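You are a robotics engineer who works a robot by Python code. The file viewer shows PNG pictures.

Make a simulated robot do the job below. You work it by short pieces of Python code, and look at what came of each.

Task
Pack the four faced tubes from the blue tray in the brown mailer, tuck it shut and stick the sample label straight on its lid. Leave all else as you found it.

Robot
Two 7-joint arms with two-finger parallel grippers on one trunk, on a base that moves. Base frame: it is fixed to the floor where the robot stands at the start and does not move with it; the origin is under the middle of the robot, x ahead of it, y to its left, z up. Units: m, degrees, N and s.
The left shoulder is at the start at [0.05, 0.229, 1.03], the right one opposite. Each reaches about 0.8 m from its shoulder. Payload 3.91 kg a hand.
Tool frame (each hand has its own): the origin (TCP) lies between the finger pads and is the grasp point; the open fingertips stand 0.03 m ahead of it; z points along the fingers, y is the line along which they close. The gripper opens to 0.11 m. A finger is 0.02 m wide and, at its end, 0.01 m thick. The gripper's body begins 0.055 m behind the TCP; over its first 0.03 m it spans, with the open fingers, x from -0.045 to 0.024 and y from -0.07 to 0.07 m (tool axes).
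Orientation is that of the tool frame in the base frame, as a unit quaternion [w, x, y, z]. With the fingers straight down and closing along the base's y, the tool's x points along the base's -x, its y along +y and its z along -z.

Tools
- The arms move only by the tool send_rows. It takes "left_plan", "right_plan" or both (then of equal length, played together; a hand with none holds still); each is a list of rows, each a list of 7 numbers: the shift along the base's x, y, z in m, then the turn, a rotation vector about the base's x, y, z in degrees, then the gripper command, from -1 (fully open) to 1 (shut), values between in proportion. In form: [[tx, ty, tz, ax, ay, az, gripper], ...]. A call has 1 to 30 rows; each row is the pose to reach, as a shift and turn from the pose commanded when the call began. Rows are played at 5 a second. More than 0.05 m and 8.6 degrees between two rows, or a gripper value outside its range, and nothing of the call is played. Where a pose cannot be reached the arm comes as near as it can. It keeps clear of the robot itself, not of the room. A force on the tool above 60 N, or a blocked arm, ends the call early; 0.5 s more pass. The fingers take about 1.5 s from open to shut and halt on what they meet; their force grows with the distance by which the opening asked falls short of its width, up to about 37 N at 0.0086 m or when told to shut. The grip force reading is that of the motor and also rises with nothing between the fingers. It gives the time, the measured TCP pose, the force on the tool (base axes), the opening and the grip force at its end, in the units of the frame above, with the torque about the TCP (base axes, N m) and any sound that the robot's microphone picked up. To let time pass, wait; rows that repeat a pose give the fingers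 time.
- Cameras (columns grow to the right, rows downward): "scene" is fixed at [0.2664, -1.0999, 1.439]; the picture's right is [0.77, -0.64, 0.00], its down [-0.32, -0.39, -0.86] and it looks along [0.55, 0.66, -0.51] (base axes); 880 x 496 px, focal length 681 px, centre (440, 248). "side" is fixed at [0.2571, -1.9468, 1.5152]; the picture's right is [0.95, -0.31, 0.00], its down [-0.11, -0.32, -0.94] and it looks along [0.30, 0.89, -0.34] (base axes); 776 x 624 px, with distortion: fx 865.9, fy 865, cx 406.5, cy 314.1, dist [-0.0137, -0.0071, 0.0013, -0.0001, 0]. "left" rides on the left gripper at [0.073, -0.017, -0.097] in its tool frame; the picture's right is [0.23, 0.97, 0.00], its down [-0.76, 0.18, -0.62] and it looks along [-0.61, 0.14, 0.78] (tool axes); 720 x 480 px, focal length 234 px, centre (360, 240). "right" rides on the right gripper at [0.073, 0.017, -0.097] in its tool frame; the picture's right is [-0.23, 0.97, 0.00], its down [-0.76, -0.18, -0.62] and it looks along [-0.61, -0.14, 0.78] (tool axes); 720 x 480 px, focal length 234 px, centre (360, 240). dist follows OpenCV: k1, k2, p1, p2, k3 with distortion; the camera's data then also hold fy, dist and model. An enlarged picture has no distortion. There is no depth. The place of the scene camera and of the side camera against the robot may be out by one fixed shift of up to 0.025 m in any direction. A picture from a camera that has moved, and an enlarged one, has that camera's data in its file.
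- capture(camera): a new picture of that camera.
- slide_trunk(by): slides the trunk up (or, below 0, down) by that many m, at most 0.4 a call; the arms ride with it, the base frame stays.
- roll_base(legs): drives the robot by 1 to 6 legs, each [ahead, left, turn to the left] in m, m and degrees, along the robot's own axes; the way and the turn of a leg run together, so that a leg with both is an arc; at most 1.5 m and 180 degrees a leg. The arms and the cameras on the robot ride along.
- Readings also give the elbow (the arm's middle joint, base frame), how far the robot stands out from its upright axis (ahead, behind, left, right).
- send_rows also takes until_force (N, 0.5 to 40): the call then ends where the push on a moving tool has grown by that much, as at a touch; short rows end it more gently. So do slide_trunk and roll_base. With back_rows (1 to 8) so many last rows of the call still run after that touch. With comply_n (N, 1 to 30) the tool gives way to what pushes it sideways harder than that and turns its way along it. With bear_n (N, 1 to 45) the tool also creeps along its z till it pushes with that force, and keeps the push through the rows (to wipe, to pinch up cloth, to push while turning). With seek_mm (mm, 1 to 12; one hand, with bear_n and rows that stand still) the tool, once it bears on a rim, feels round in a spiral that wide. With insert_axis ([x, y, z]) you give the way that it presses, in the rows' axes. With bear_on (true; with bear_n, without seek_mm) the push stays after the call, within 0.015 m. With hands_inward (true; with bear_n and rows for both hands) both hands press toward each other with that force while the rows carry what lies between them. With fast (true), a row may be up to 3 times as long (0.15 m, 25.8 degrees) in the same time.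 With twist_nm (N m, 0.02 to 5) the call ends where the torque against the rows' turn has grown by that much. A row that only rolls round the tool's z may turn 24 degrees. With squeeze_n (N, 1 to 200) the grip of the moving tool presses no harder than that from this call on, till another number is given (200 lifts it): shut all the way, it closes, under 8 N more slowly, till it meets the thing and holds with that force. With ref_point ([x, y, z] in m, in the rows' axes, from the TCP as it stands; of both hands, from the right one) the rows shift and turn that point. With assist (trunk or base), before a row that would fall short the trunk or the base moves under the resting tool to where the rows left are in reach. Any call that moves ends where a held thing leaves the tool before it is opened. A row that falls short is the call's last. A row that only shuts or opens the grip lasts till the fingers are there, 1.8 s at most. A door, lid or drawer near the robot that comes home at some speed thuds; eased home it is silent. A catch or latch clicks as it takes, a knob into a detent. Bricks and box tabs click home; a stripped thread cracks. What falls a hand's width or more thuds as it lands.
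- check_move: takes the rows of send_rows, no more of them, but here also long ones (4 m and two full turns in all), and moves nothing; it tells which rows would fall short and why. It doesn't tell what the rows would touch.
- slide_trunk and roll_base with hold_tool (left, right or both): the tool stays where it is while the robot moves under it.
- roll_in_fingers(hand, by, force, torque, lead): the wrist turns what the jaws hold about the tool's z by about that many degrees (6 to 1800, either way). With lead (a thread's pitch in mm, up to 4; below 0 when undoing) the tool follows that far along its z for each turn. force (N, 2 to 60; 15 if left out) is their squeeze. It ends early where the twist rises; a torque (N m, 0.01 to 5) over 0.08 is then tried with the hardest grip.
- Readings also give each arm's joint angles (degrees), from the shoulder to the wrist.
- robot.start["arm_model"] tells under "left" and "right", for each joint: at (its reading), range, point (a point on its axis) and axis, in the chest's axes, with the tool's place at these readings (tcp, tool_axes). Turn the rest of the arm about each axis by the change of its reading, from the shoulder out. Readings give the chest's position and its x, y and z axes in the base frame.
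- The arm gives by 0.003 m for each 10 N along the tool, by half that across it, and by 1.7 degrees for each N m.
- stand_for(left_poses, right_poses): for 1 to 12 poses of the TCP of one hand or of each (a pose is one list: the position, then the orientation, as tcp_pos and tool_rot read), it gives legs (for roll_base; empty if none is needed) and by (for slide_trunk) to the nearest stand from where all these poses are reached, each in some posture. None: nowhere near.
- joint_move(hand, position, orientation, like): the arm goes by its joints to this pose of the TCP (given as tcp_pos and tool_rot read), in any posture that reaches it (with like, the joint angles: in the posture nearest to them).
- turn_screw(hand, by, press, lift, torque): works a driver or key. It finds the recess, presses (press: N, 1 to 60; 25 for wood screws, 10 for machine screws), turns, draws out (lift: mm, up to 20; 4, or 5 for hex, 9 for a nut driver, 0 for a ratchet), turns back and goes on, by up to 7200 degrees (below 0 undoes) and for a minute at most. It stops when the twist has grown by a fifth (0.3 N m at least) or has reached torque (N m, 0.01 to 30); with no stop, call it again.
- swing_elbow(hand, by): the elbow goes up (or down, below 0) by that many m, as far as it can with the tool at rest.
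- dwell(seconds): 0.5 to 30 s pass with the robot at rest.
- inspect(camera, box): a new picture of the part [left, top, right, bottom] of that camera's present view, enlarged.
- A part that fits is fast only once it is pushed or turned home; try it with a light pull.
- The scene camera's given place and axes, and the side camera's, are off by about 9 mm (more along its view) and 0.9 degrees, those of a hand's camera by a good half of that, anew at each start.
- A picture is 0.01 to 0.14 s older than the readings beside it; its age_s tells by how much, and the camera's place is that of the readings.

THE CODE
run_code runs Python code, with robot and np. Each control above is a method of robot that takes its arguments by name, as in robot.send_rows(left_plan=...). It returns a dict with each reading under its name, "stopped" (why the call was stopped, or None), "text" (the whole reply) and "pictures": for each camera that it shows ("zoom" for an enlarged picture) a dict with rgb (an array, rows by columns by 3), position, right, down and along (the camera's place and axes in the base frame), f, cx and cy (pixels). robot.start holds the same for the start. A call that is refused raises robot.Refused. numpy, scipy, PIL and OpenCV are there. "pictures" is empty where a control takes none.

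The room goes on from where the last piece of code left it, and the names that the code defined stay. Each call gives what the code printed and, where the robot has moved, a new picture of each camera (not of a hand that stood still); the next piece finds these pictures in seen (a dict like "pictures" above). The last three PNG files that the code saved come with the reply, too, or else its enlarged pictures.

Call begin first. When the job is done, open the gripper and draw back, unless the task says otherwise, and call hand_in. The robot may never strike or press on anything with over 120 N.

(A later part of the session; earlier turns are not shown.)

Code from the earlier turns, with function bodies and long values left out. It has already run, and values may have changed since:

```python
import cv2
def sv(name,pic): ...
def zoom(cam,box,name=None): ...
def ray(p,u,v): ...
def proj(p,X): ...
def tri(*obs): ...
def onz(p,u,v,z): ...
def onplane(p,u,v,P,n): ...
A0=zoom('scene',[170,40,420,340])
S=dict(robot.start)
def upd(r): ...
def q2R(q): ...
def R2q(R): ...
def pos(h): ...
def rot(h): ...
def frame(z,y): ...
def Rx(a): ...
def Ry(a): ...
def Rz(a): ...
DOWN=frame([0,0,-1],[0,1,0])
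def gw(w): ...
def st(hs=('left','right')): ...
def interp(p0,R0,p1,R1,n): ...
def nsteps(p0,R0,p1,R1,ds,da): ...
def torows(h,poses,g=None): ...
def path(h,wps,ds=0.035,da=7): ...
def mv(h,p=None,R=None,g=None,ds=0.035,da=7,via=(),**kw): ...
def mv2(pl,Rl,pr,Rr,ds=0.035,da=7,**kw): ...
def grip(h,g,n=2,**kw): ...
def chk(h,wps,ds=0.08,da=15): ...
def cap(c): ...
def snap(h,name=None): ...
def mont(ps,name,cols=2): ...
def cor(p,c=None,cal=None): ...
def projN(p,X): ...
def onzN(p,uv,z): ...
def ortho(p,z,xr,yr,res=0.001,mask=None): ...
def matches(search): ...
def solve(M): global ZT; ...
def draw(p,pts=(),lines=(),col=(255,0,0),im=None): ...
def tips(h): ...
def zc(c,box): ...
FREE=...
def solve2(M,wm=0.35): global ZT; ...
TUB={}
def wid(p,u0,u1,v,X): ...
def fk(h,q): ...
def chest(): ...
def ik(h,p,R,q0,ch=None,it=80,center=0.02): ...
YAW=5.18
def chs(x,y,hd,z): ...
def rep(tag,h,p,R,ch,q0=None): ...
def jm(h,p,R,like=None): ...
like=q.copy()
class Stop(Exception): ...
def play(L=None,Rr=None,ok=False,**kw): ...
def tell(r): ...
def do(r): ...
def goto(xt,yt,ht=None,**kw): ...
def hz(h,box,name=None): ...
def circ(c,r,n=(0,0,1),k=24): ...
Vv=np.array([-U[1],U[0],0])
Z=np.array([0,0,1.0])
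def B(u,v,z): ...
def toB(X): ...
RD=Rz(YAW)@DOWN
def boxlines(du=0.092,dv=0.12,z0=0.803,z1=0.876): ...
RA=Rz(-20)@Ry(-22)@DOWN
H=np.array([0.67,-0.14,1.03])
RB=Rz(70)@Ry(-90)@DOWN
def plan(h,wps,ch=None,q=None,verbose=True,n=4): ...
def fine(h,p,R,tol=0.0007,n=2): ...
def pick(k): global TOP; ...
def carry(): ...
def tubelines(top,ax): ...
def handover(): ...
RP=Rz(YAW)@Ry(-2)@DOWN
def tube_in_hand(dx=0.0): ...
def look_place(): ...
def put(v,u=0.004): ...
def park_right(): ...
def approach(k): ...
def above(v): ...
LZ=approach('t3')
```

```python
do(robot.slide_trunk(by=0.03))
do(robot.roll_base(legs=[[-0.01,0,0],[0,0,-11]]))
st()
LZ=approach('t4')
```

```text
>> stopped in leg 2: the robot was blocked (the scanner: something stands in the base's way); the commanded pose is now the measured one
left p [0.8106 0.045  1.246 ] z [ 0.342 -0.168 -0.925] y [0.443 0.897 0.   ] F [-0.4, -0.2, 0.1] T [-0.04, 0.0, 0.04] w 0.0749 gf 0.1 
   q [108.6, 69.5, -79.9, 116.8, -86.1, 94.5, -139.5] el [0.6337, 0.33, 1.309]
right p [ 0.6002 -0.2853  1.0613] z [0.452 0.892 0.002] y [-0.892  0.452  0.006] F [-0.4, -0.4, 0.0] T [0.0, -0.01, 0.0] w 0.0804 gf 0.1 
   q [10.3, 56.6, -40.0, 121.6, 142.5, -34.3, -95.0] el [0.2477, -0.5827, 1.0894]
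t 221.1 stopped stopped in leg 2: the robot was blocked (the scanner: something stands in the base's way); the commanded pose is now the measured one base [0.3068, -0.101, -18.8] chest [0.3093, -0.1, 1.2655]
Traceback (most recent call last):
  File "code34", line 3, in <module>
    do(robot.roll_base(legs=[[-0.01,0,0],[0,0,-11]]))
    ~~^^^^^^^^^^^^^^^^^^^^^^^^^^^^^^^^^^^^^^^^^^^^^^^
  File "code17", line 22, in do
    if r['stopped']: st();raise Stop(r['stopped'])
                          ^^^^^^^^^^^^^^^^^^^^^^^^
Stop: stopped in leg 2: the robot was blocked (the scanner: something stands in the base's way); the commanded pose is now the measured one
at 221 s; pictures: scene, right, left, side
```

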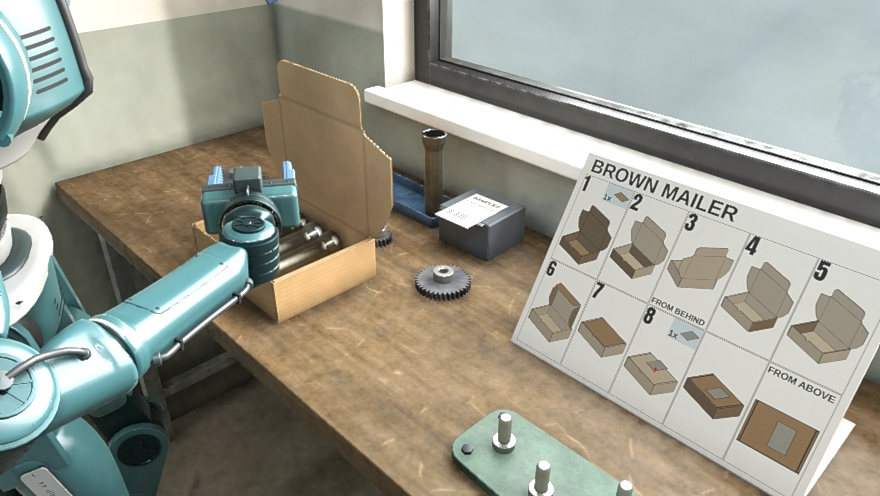

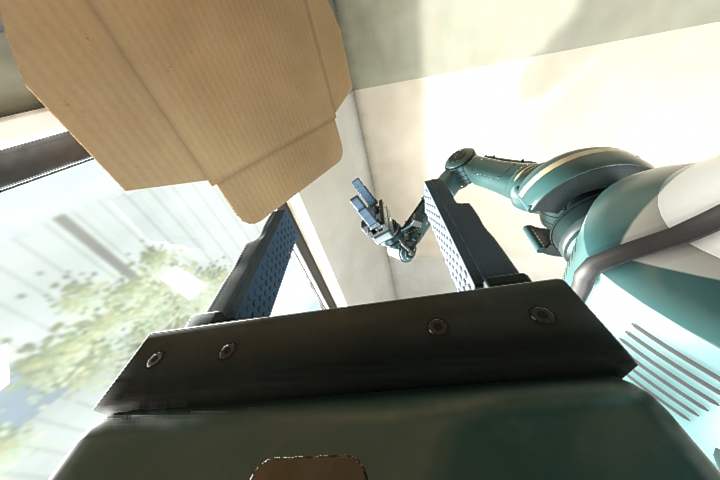

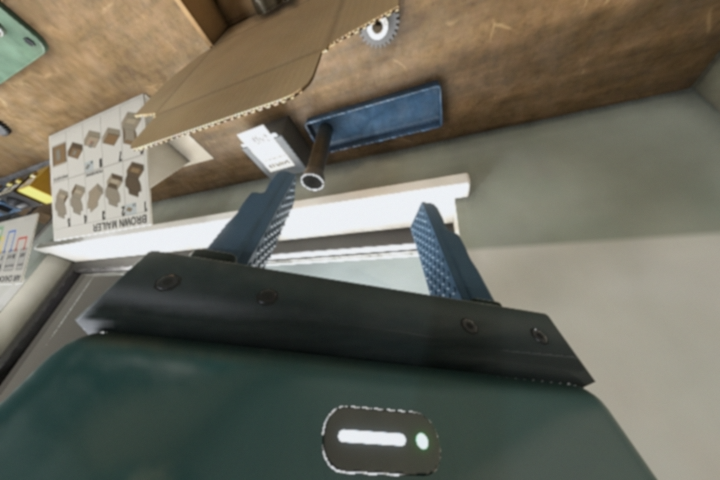

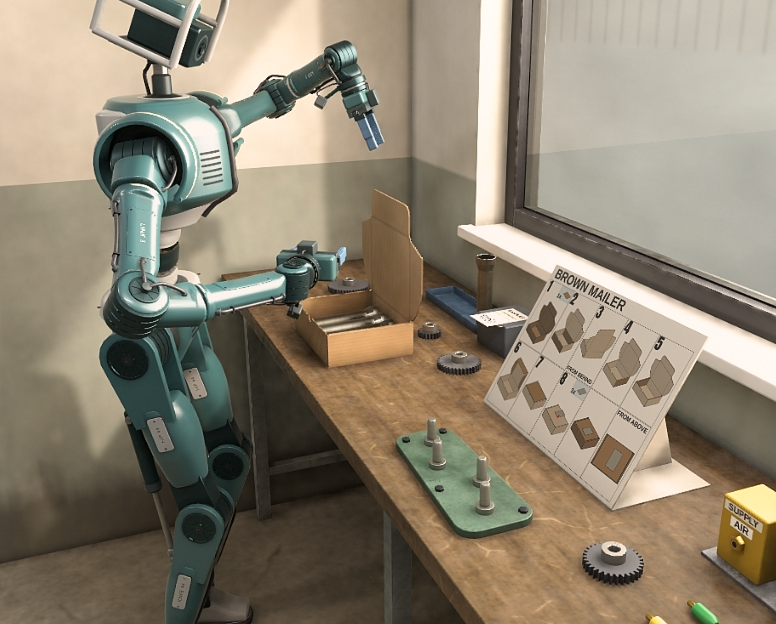

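```python
FLAP=np.array([B(0.097,v,1.132) for v in np.linspace(-0.1,0.105,22)]+[B(0.097,0.115,z) for z in np.linspace(1.06,1.12,7)]+[B(0.097,0.18,1.04)])
def segd(a,b,P):
    t=np.clip((P-a)@(b-a)/((b-a)@(b-a)),0,1);return np.linalg.norm(P-(a+t[:,None]*(b-a)),axis=1).min()
q=np.array([87,27.8,-90,61,-102,68,-152.])
for yaw in (-20,-35):
  for lean in (10,15,22,30):
    for dz in (-0.008,0.008):
        R=Rz(yaw)@Ry(-lean)@DOWN
        qq,e,P,m=ik('left',TUB['t4']+[0,0,dz]-(dz+0.008)*np.tan(np.radians(lean))*(Rz(yaw)@[1,0,0]),R,q,center=0.0)
        print(yaw,lean,dz,'e %.4f m %.0f'%(e,m),qq.round(0),P[3].round(3),'clear %.3f'%segd(P[3],P[5],FLAP))
```

```text
-20 10 -0.008 e 0.0500 m 0 [  79.   -5.  -92.    4.  -88.   69. -172.] [ 0.702 -0.038  1.209] clear 0.055
-20 10 0.008 e 0.0193 m 0 [  81.   -2.  -90.    2.  -91.   71. -172.] [ 0.709 -0.026  1.218] clear 0.071
-20 15 -0.008 e 0.0000 m 4 [  79.    6.  -89.   19.  -97.   65. -168.] [0.723 0.017 1.208] clear 0.060
-20 15 0.008 e 0.0000 m 10 [  81.   11.  -90.   28.  -97.   67. -162.] [0.731 0.041 1.216] clear 0.071
-20 22 -0.008 e 0.0000 m 18 [  79.   16.  -91.   39. -103.   59. -154.] [0.733 0.07  1.205] clear 0.058
-20 22 0.008 e 0.0000 m 21 [  80.   19.  -91.   45. -104.   61. -151.] [0.736 0.085 1.214] clear 0.071
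-20 30 -0.008 e 0.0000 m 28 [  78.   22.  -93.   51. -112.   52. -144.] [0.734 0.102 1.202] clear 0.055
-20 30 0.008 e 0.0000 m 32 [  80.   25.  -93.   57. -113.   54. -140.] [0.736 0.116 1.212] clear 0.066
-35 10 -0.008 e 0.0731 m 0 [  80.   -0.  -92.    4.  -86.   69. -172.] [ 0.711 -0.018  1.209] clear 0.060
-35 10 0.008 e 0.0713 m 0 [  81.    0.  -91.    5.  -88.   71. -172.] [ 0.714 -0.015  1.218] clear 0.071
-35 15 -0.008 e 0.0478 m 0 [  79.    7.  -90.   18.  -91.   65. -172.] [0.725 0.02  1.208] clear 0.061
-35 15 0.008 e 0.0307 m 0 [  81.   12.  -92.   27.  -91.   66. -172.] [0.732 0.044 1.218] clear 0.073
-35 22 -0.008 e 0.0093 m 0 [  79.   17.  -92.   38.  -94.   56. -172.] [0.734 0.075 1.208] clear 0.064
-35 22 0.008 e 0.0000 m 0 [  79.   20.  -89.   44.  -98.   59. -172.] [0.736 0.092 1.211] clear 0.074
-35 30 -0.008 e 0.0000 m 5 [  76.   24.  -88.   50. -104.   49. -167.] [0.732 0.112 1.196] clear 0.063
-35 30 0.008 e 0.0000 m 8 [  78.   27.  -89.   56. -105.   51. -164.] [0.733 0.128 1.205] clear 0.074
at 221 s; pictures: none, as the robot has not moved
```

```python
LZ=approach('t4')
do(robot.swing_elbow(hand='left',by=0.08))
st(['left'])
def clr():
    c,Rc=chest();P=fk('left',S['left_joint angles'])[2]@Rc.T+c;return segd(P[3],P[5],FLAP)
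print(clr())
```

```text
left p [ 1.009  -0.1309  1.0349] z [ 0.352 -0.127 -0.927] y [ 0.339  0.941 -0.   ] F [-0.7, -0.1, 0.5] T [0.01, 0.02, -0.04] w 0.0624 gf 0.1 
   q [85.5, 24.9, -91.5, 57.4, -104.0, 66.4, -145.5] el [0.7395, 0.1147, 1.2404]
t 224.9 stopped None base [0.3068, -0.101, -18.8] chest [0.3078, -0.1004, 1.2603]
left p [ 1.0089 -0.1309  1.0351] z [ 0.352 -0.127 -0.927] y [ 0.339  0.941 -0.   ] F [0.7, -0.2, 0.0] T [0.0, 0.02, 0.01] w 0.0624 gf 0.0 
   q [102.2, 18.9, -129.7, 57.4, -72.2, 49.1, -146.1] el [0.7365, 0.0893, 1.3151]
t 226.4 stopped None base [0.3068, -0.101, -18.8] chest [0.3082, -0.0999, 1.2632]
0.13521616227804892
at 226 s; pictures: scene, left, side, z1.png
```

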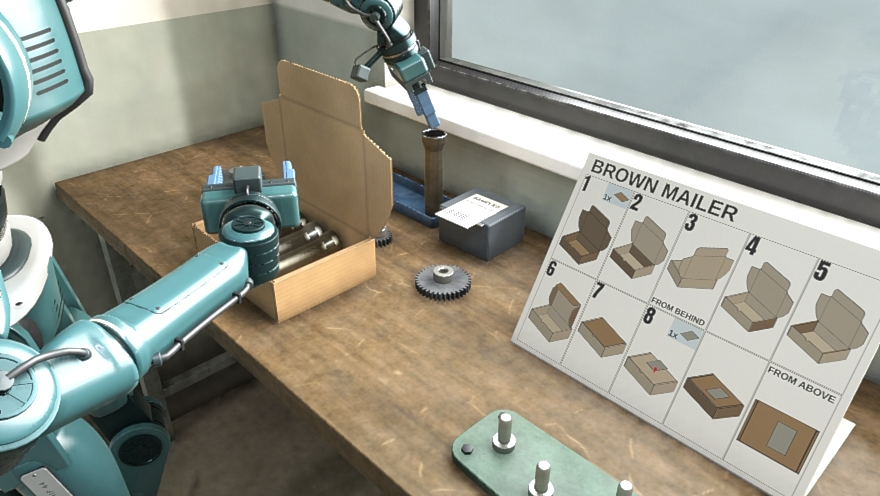

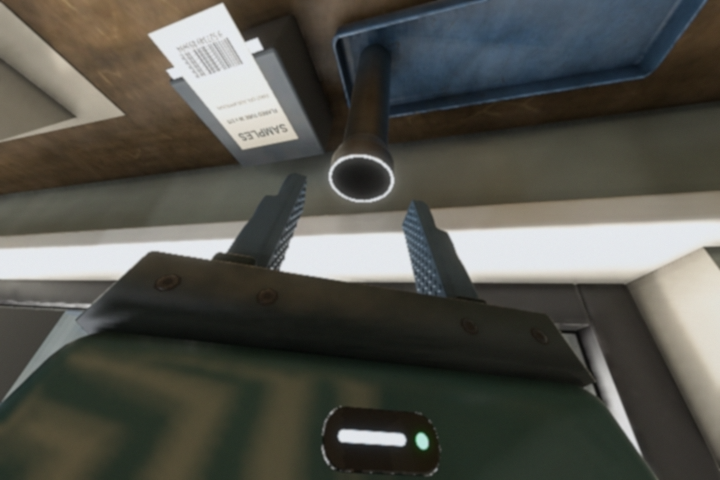

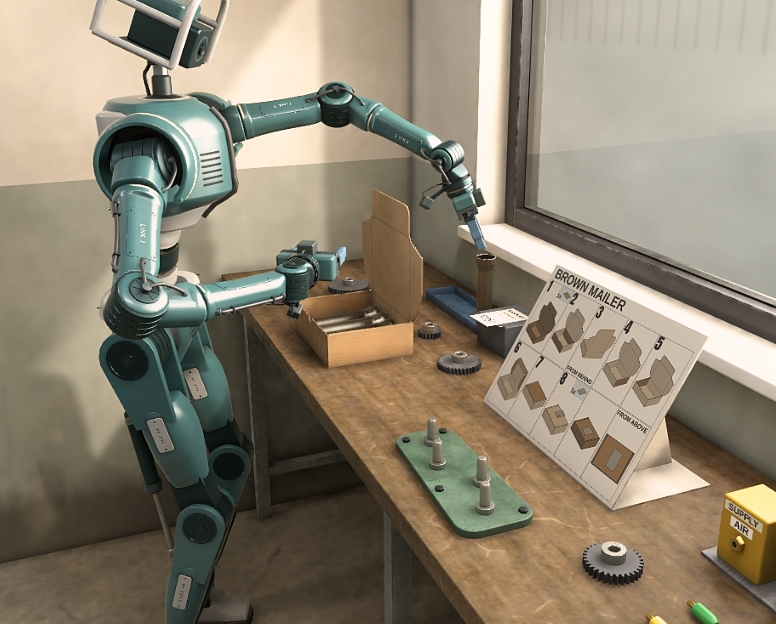

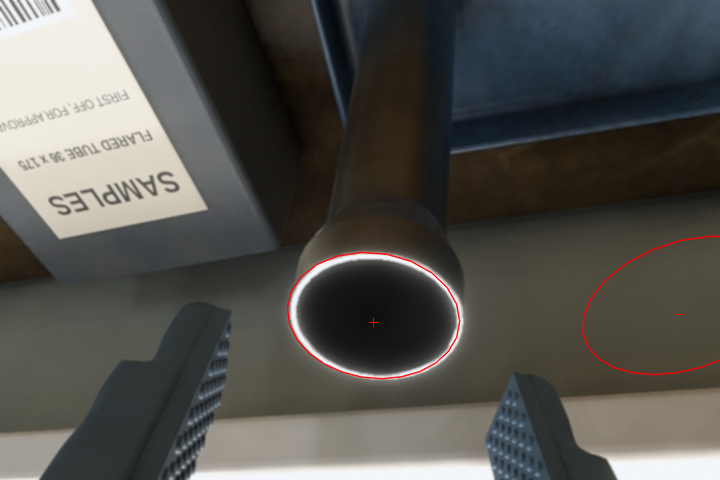

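```python
LAB1=hz('left',[110,0,380,180],'z1')
pick('t4');print(clr())
mv('left',[0.89,0.07,1.25],RA,via=[([0.98,-0.03,1.12],RA),([0.95,0.06,1.2],RA)],ds=0.025)
st(['left'])
do(robot.roll_base(legs=[[0,0,7]]))
do(robot.slide_trunk(by=-0.02))
st()
```

```text
at [ 0.0021  0.0001 -0.0077] [1.0, 0.3, 0.7]
left p [ 1.0323 -0.1356  0.9703] z [ 0.346 -0.129 -0.929] y [ 0.342  0.94  -0.003] F [0.2, 0.8, 0.1] T [0.01, 0.01, 0.0] w 0.0469 gf 29.2 
   q [89.2, 12.5, -125.2, 37.7, -69.9, 48.2, -156.7] el [0.7355, 0.0537, 1.2453]
t 231.2 stopped None base [0.3068, -0.101, -18.8] chest [0.3083, -0.1001, 1.2632]
left p [ 1.033  -0.1358  1.0198] z [ 0.356 -0.13  -0.925] y [ 0.342  0.94  -0.001] F [-0.1, -0.7, -2.6] T [0.01, -0.02, -0.02] w 0.0469 gf 29.1 
   q [95.6, 15.0, -125.2, 44.2, -71.0, 51.1, -153.7] el [0.7373, 0.0653, 1.2814]
t 232.9 stopped None base [0.3068, -0.101, -18.8] chest [0.3086, -0.1001, 1.2632]
0.11915538511230411
left p [0.8907 0.0697 1.2489] z [ 0.353 -0.124 -0.927] y [0.34  0.94  0.004] F [0.0, 0.6, -3.0] T [0.02, 0.02, 0.02] w 0.0469 gf 29.1 
   q [133.9, 62.6, -117.0, 99.2, -81.1, 81.1, -147.7] el [0.6294, 0.3168, 1.3692]
t 236.5 stopped None base [0.3068, -0.101, -18.8] chest [0.3093, -0.0997, 1.2648]
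left p [0.8659 0.1406 1.2281] z [ 0.364 -0.081 -0.928] y [0.222 0.975 0.003] F [1.2, 0.1, -2.4] T [0.0, 0.02, 0.0] w 0.0469 gf 29.3 
   q [133.2, 62.8, -116.6, 99.5, -81.4, 81.0, -147.5] el [0.5747, 0.3527, 1.3469]
right p [ 0.6223 -0.247   1.0421] z [0.336 0.942 0.   ] y [-0.942  0.336  0.005] F [-0.5, -0.5, 0.8] T [0.0, 0.01, 0.01] w 0.0804 gf 0.1 
   q [10.0, 56.3, -39.9, 121.2, 142.3, -34.5, -95.1] el [0.306, -0.5907, 1.07]
t 238.5 stopped None base [0.3109, -0.099, -11.8] chest [0.3091, -0.1011, 1.2465]
at 239 s; pictures: scene, right, left, side, z1.png
```

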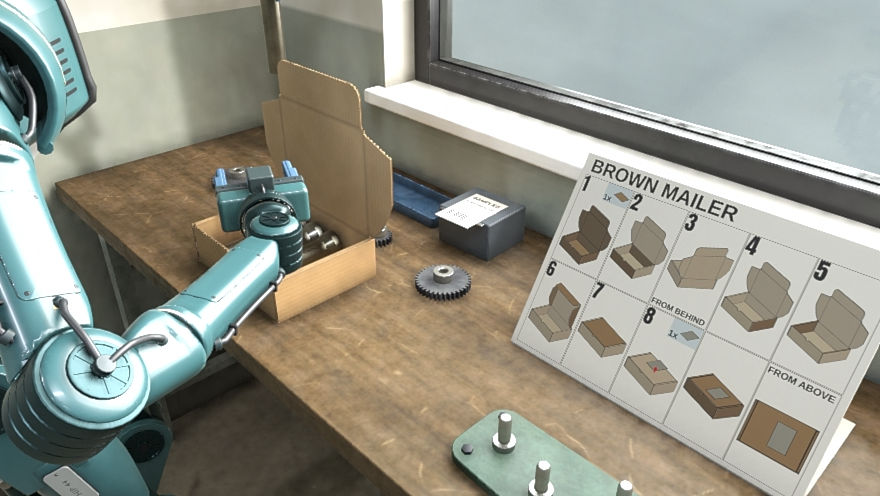

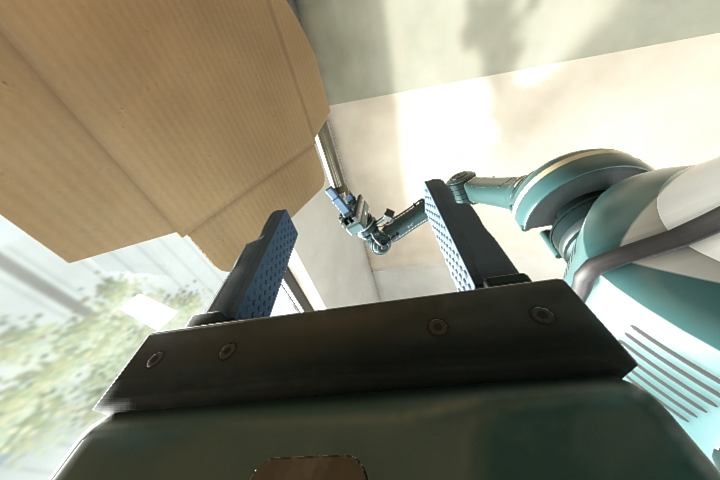

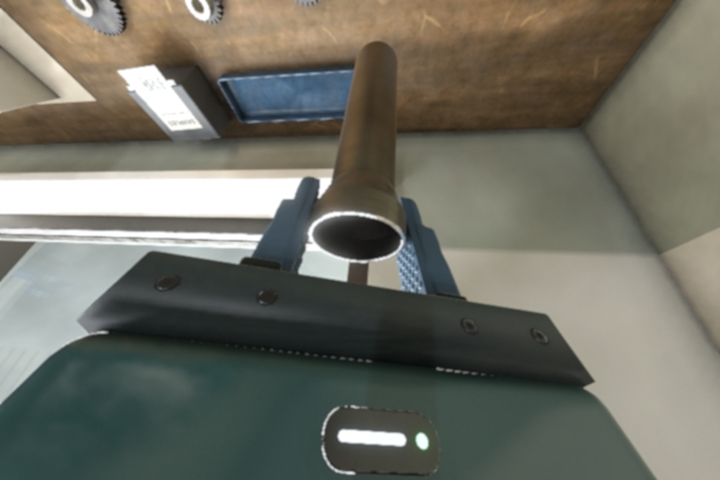

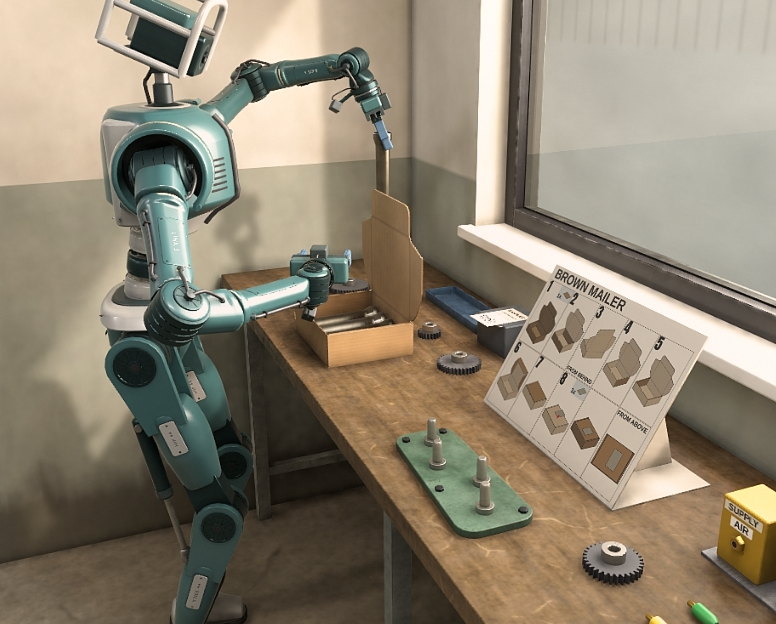

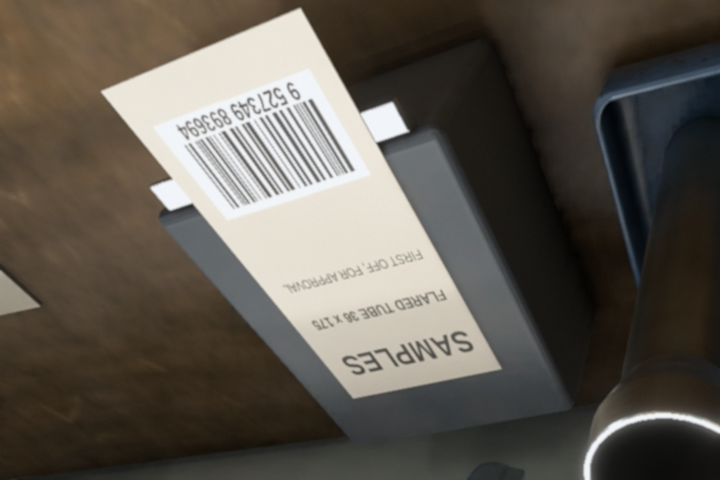

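```python
mv('left',[0.86,0.10,1.26],RA,ds=0.025)
do(robot.swing_elbow(hand='left',by=-0.05))
mv('right',H-0.12*RB[:,2],RB)
mv('left',H+[0,0,0.08],RA,via=[([0.76,0.07,1.26],RA),([0.69,-0.03,1.2],RA)],ds=0.025)
fine('left',H+[0,0,0.08],RA);do(robot.dwell(seconds=0.5))
handover()
above(-0.078)
```

```text
off [ 0.0008 -0.0009  0.0139]
left p [ 0.6702 -0.1398  1.1101] z [ 0.359 -0.123 -0.925] y [0.333 0.943 0.003] F [3.0, -0.9, -2.7] T [0.0, -0.08, 0.04] w 0.0469 gf 28.9 
   q [106.0, 24.4, -95.9, 127.2, -100.2, 83.8, -84.0] el [0.6954, 0.1671, 1.3244]
right p [ 0.6644 -0.1541  1.0309] z [0.342 0.94  0.001] y [-0.94   0.342 -0.009] F [-3.0, 1.0, 0.2] T [-0.07, -0.13, 0.03] w 0.036 gf 29.6 
   q [25.8, 41.2, -57.6, 115.5, 126.5, -22.8, -83.0] el [0.387, -0.5458, 1.0292]
t 252.4 stopped None base [0.3109, -0.099, -11.8] chest [0.308, -0.1003, 1.2456]
left p [0.7997 0.1017 1.2187] z [ 0.355 -0.133 -0.925] y [ 0.346  0.938 -0.002] F [-0.2, 0.8, -0.6] T [-0.01, 0.02, -0.04] w 0.0746 gf 0.2 
   q [113.7, 68.8, -87.8, 115.0, -85.5, 90.6, -141.7] el [0.577, 0.3666, 1.296]
right p [ 0.6635 -0.154   1.0303] z [ 0.34  0.94 -0.  ] y [-0.94   0.34  -0.003] F [0.1, 0.0, 0.6] T [-0.05, 0.01, -0.01] w 0.0357 gf 27.4 
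   q [26.5, 41.5, -58.1, 115.9, 126.2, -22.3, -82.0] el [0.3882, -0.5459, 1.0269]
t 257.1 stopped None base [0.3109, -0.099, -11.8] chest [0.3086, -0.1005, 1.2439]
right p [ 0.711  -0.2012  0.9192] z [ 0.038 -0.006 -0.999] y [-0.088  0.996 -0.01 ] F [0.0, -0.2, -0.5] T [0.0, -0.01, -0.03] w 0.0357 gf 28.0 
   q [60.0, 17.6, -79.0, 96.5, 59.8, -93.4, 58.3] el [0.5546, -0.4609, 1.0991]
t 265.1 stopped None base [0.3109, -0.099, -11.8] chest [0.3081, -0.1002, 1.2448]
[-0.0031 -0.0781  0.9192]
at 265 s; pictures: scene, right, left, side, z2.png
```

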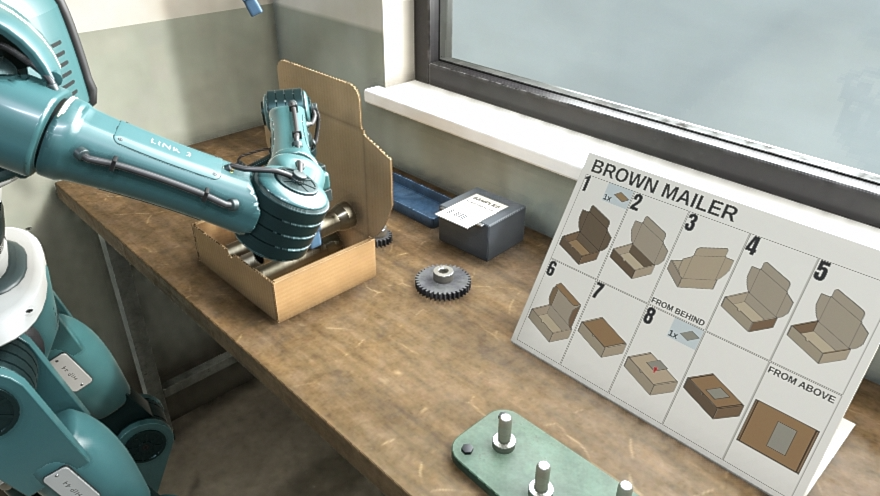

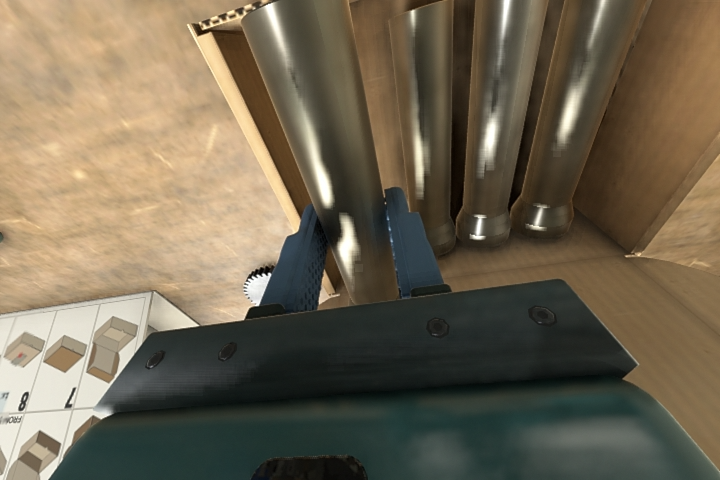

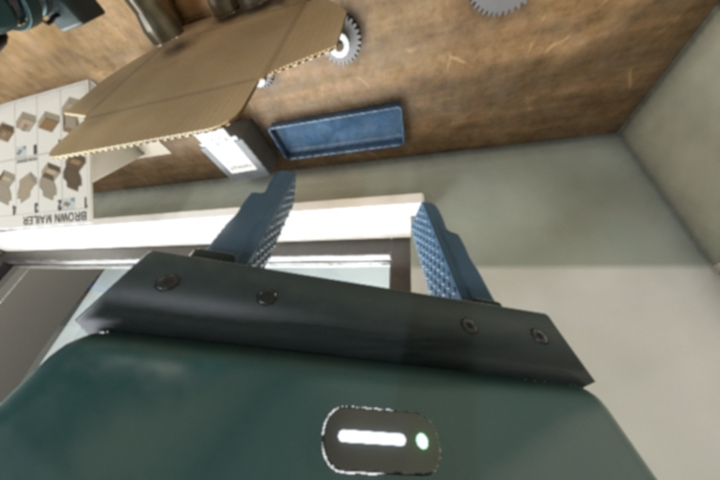

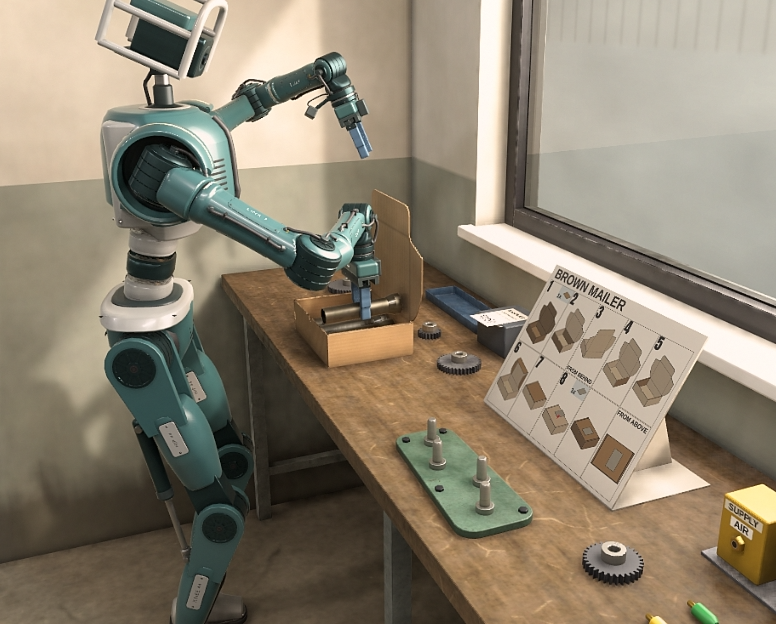

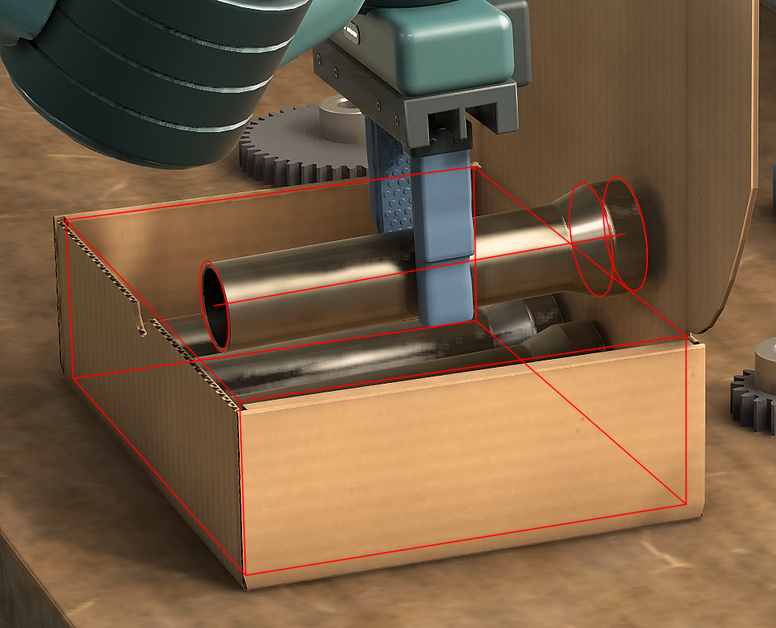

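```python
put(-0.076,u=0.0045)
mv('right',B(-0.02,-0.02,0.98),RD,g=-1)
do(robot.dwell(seconds=1))
p=hz('right',[140,10,560,290],'z1')
im=ortho(cor(p),0.822,(0.58,0.84),(-0.30,0.05),0.0004)[0];sv('z2',im)
```

```text
None [ 0.001  -0.0766  0.8481] [0.7, 0.6, 0.2]
  >> stopped in row 7 (right hand): the force on the tool changed by as much as was asked; the commanded pose now lies on the row's line, as far along as the tool got
stopped in row 7 (right hand): the force on the tool changed by as much as was asked; the commanded pose now lies on the row's line, as far along as the tool got [ 0.0024 -0.0744  0.8403] [-0.7, -0.7, 0.3] [-0.01, -0.13, -0.03]
0.0407 [0.5, 0.0, 0.1]
at 278 s; pictures: scene, right, side, z1.png, z2.png
```

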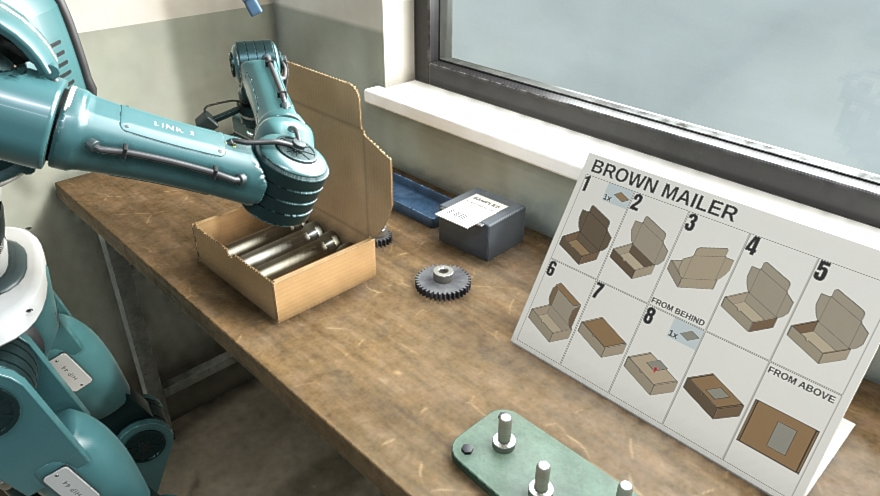

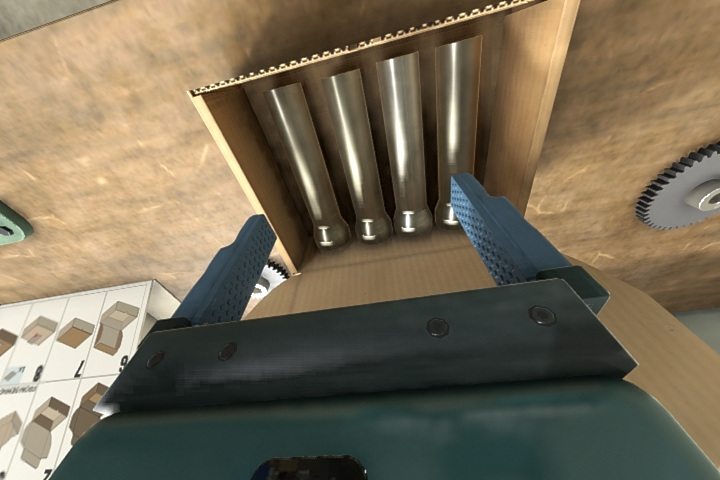

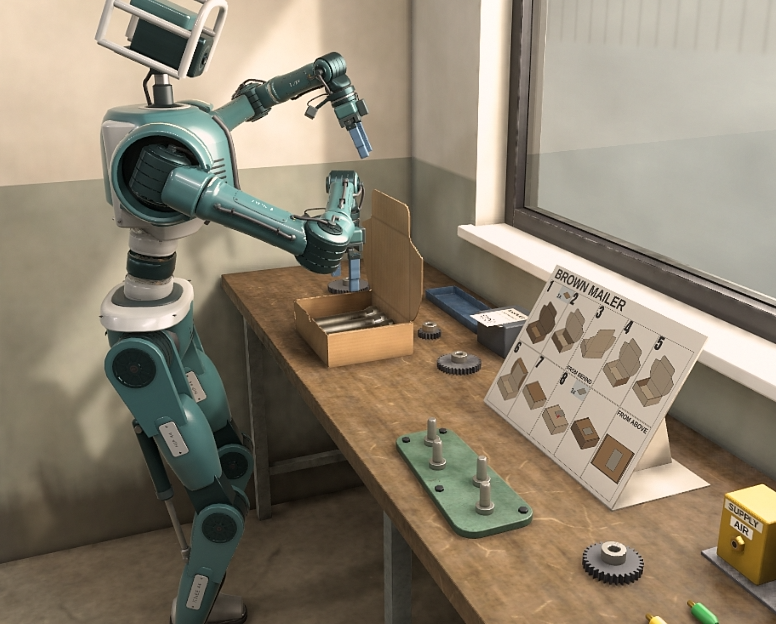

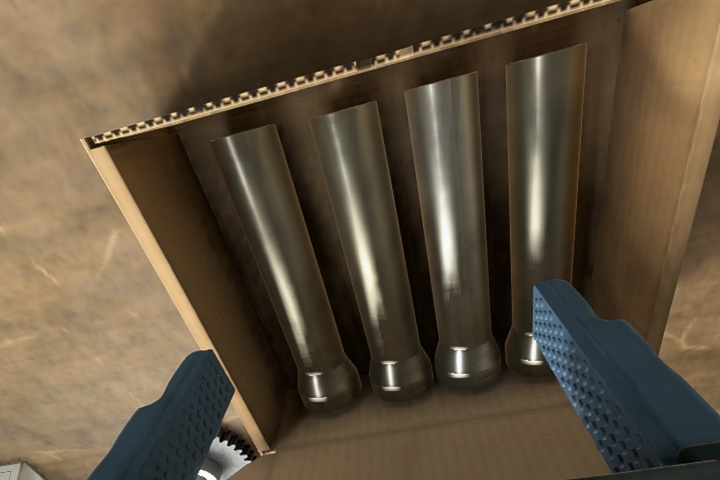

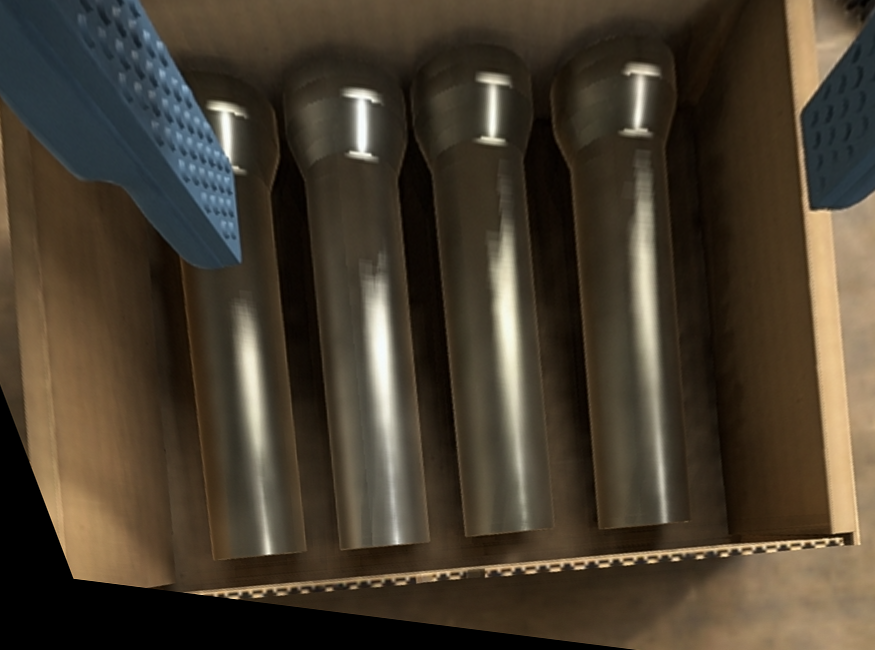

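```python
mv('right',B(-0.10,-0.02,1.0),Rz(YAW)@Ry(-45)@DOWN)
do(robot.dwell(seconds=0.5))
p=snap('right')
def orthoP(p,O,e1,e2,r1,r2,res):
    a=np.arange(r1[0],r1[1],res);b=np.arange(r2[1],r2[0],-res)
    Bq,Aq=np.meshgrid(b,a,indexing='ij');P=O+Aq.ravel()[:,None]*e1+Bq.ravel()[:,None]*e2
    uv,d=projN(p,P);uv[d<0.01]=-100
    im=cv2.remap(p['rgb'],(uv[:,0]-.5).reshape(Aq.shape).astype(np.float32),(uv[:,1]-.5).reshape(Aq.shape).astype(np.float32),cv2.INTER_CUBIC)
    for x in np.arange(np.ceil(r1[0]/0.02),r1[1]/0.02)*0.02:
        for y in np.arange(np.ceil(r2[0]/0.02),r2[1]/0.02)*0.02:
            cv2.circle(im,(int(round((x-r1[0])/res)),int(round((r2[1]-y)/res))),1,(255,0,0) if abs(x)>1e-6 and abs(y)>1e-6 else (0,0,255),-1)
    return im
sv('z1',orthoP(cor(A0),B(0.094,0,0.876),-Vv,Z,(-0.2,0.2),(-0.02,0.28),0.0004))
sv('z2',orthoP(cor(p),B(0.094,0,0.876),-Vv,Z,(-0.2,0.2),(-0.02,0.28),0.0004))
for k in ('wingL','wingR','lidL crease','lidR crease'): print(k,toB(tri(*[(cor(p),u,v) for p,u,v in FREE[k]])[0]))
```

```text
wingL [0.096  0.1782 1.0364]
wingR [ 0.0984 -0.1804  1.0346]
lidL crease [0.0924 0.1057 1.0628]
lidR crease [ 0.0992 -0.1115  1.0599]
at 281 s; pictures: scene, right, side, z1.png, z2.png
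```

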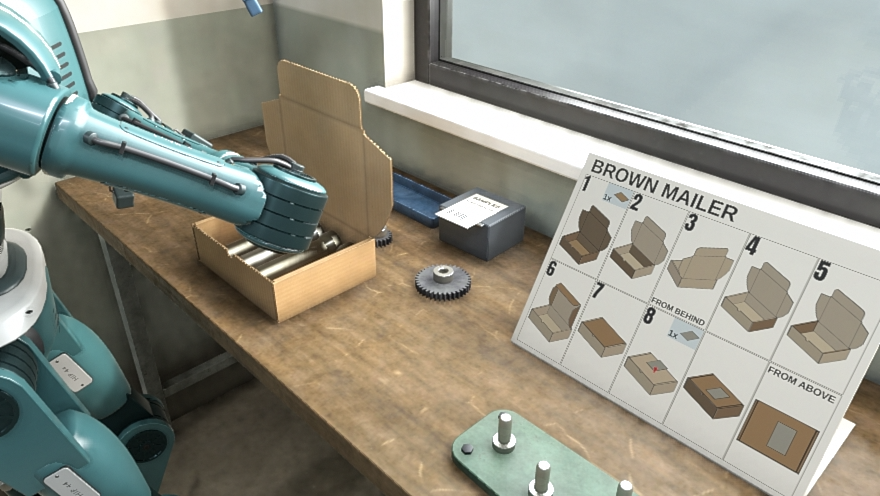

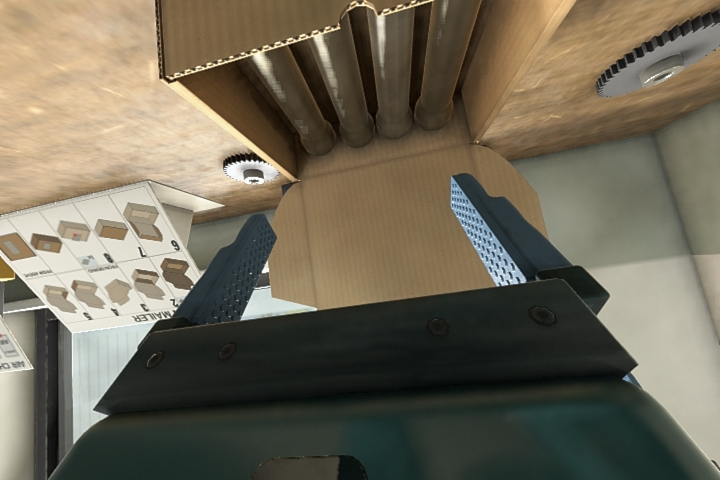

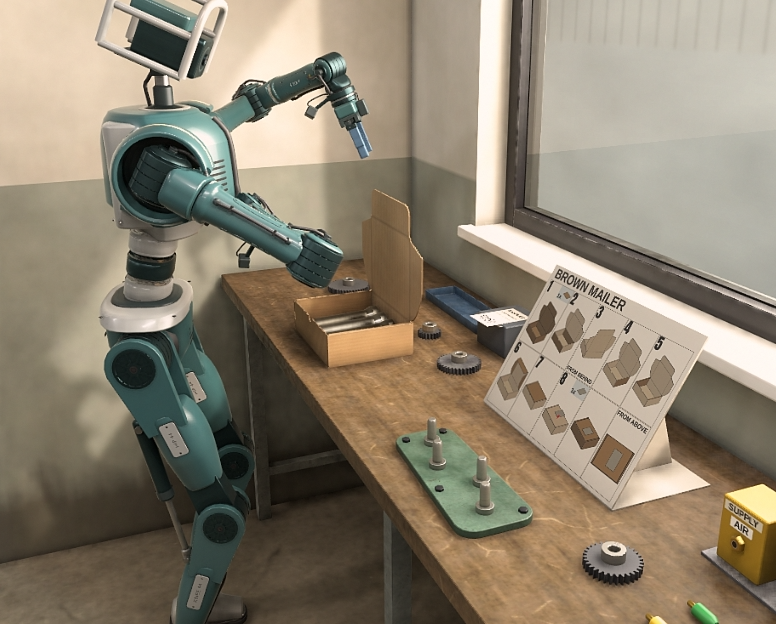

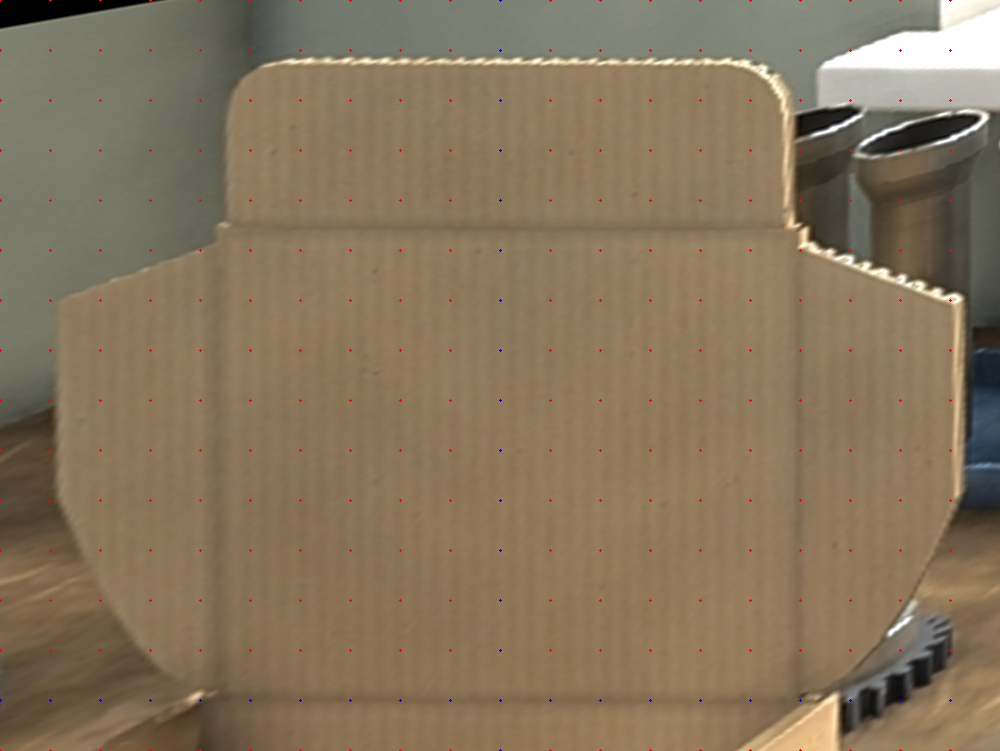

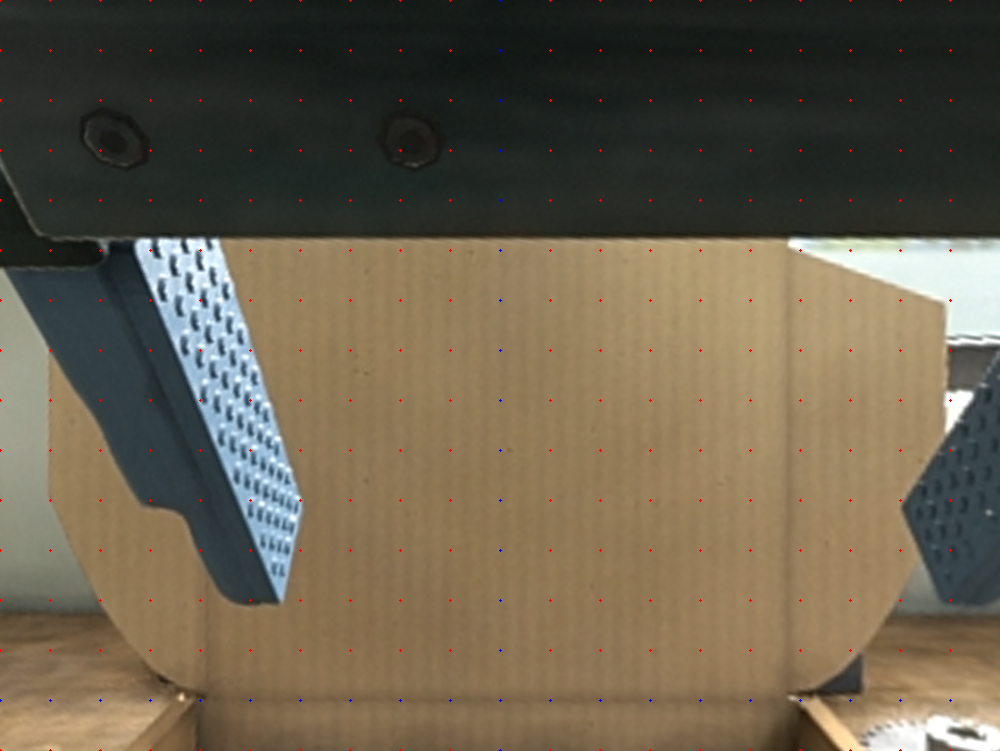

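```python
mv('right',[0.62,-0.33,1.05],Rz(20)@Ry(-45)@DOWN)
goto(0.26,-0.17,5)
st()
mv('left',[0.62,0.08,1.15],Ry(-20)@DOWN)
q=np.array(S['left_joint angles']);print(q,S['left_elbow'])
like=q.copy();like[4]+=180;like[5]*=-1;like[6]+=180
r=jm('left',[0.62,0.08,1.15],Ry(-20)@DOWN,like)
st()
```

```text
>> right hand out of reach, approached as far as the arm can: row 2 (row 2: joint 4 at its end (1 is at the shoulder); short by 0.016 m and 1.0 degrees)
left p [0.7999 0.1018 1.2186] z [ 0.355 -0.133 -0.925] y [ 0.346  0.938 -0.002] F [-0.2, -0.5, -0.7] T [-0.03, -0.02, -0.03] w 0.0746 gf 0.1 
   q [113.3, 68.9, -87.9, 115.3, -85.9, 90.2, -141.4] el [0.5779, 0.3621, 1.2984]
right p [ 0.6123 -0.1946  1.0122] z [ 0.702  0.111 -0.703] y [-0.156  0.988 -0.   ] F [-0.7, -0.2, -0.3] T [0.0, -0.02, 0.01] w 0.1097 gf 0.1 
   q [65.3, 27.9, -98.9, 143.7, 15.2, -98.1, 89.8] el [0.5387, -0.5139, 1.1244]
t 281.6 stopped None base [0.3109, -0.099, -11.8] chest [0.3074, -0.0991, 1.2469]
Traceback (most recent call last):
  File "code41", line 2, in <module>
    mv('right',[0.62,-0.33,1.05],Rz(20)@Ry(-45)@DOWN)
    ~~^^^^^^^^^^^^^^^^^^^^^^^^^^^^^^^^^^^^^^^^^^^^^^^
  File "code5", line 59, in mv
    return play(P if h=='left' else None,P if h=='right' else None,**kw)
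  File "code17", line 13, in play
    if 'out of reach' in r['text'] and not ok: st();raise Stop('short')
                                                    ^^^^^^^^^^^^^^^^^^^
Stop: short
at 282 s; pictures: scene, right, side
```

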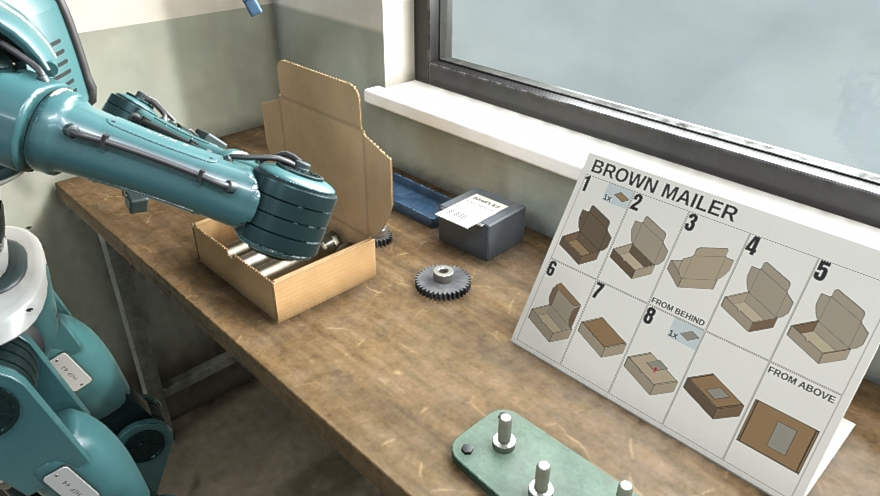

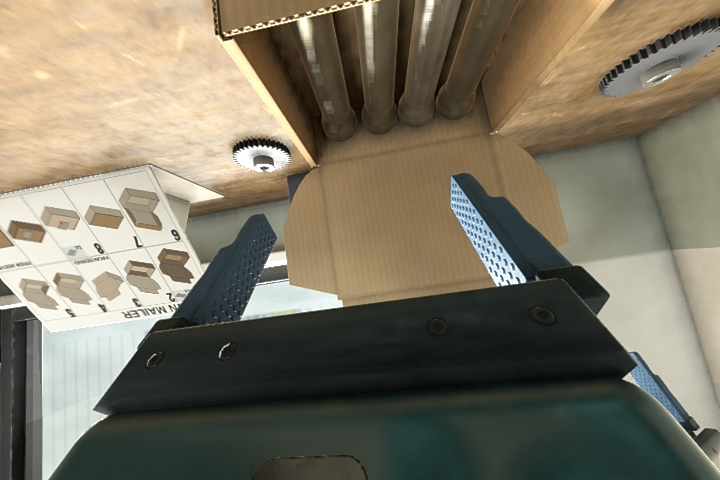

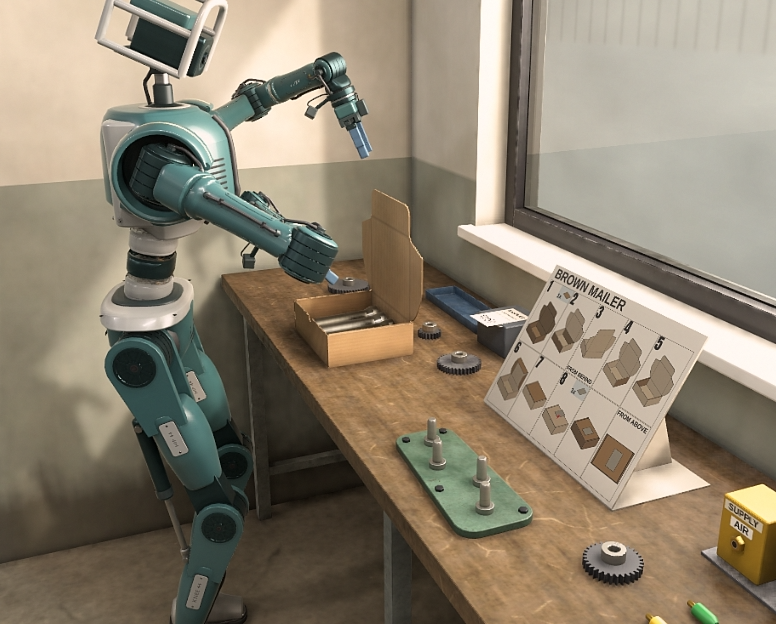

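```python
mv('right',[0.72,-0.38,1.03],Rz(20)@Ry(-30)@DOWN,via=[([0.68,-0.25,1.02],Rz(15)@Ry(-30)@DOWN)])
goto(0.25,-0.17,5)
st()
mv('left',[0.64,0.08,1.15],Ry(-20)@DOWN)
q=np.array(S['left_joint angles']);print(q,S['left_elbow'])
like=q.copy();like[4]+=180;like[5]*=-1;like[6]+=180
r=jm('left',[0.64,0.08,1.15],Ry(-20)@DOWN,like)
st()
```

```text
left p [0.6589 0.1655 1.2192] z [ 0.38  -0.025 -0.925] y [ 0.058  0.998 -0.003] F [-0.1, -0.1, 0.3] T [0.0, -0.03, 0.03] w 0.0746 gf 0.0 
   q [113.8, 68.6, -87.7, 114.8, -85.5, 90.8, -141.5] el [0.37, 0.3535, 1.2955]
right p [ 0.7239 -0.3212  1.0268] z [ 0.398  0.304 -0.866] y [-0.602  0.799  0.004] F [0.7, 0.2, 0.2] T [0.04, 0.01, -0.01] w 0.1097 gf 0.0 
   q [79.8, 61.9, -87.9, 121.6, 66.8, -60.6, 32.8] el [0.505, -0.645, 1.2142]
t 286.0 stopped None base [0.2499, -0.1734, 5.3] chest [0.2487, -0.1722, 1.2415]
[ 106.9   59.8  -90.8  126.5  -92.6   86.3 -118.3] [0.4183, 0.335, 1.2933]
left p [0.6392 0.0801 1.1507] z [ 0.343  0.004 -0.939] y [-0.003  1.     0.004] F [0.6, -0.3, -0.5] T [-0.01, -0.03, 0.01] w 0.0746 gf 0.0 
   q [103.8, 59.7, -86.9, 126.3, 86.8, -88.6, 61.8] el [0.4206, 0.3331, 1.2819]
right p [ 0.7238 -0.3212  1.0267] z [ 0.398  0.304 -0.866] y [-0.602  0.799  0.004] F [-0.2, 0.0, -0.1] T [0.03, 0.0, -0.02] w 0.1097 gf 0.2 
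   q [80.0, 62.0, -87.8, 121.6, 67.0, -60.8, 32.7] el [0.5015, -0.6436, 1.2136]
t 292.0 stopped None base [0.2499, -0.1734, 5.4] chest [0.2487, -0.1711, 1.2405]
at 292 s; pictures: scene, right, left, side
```

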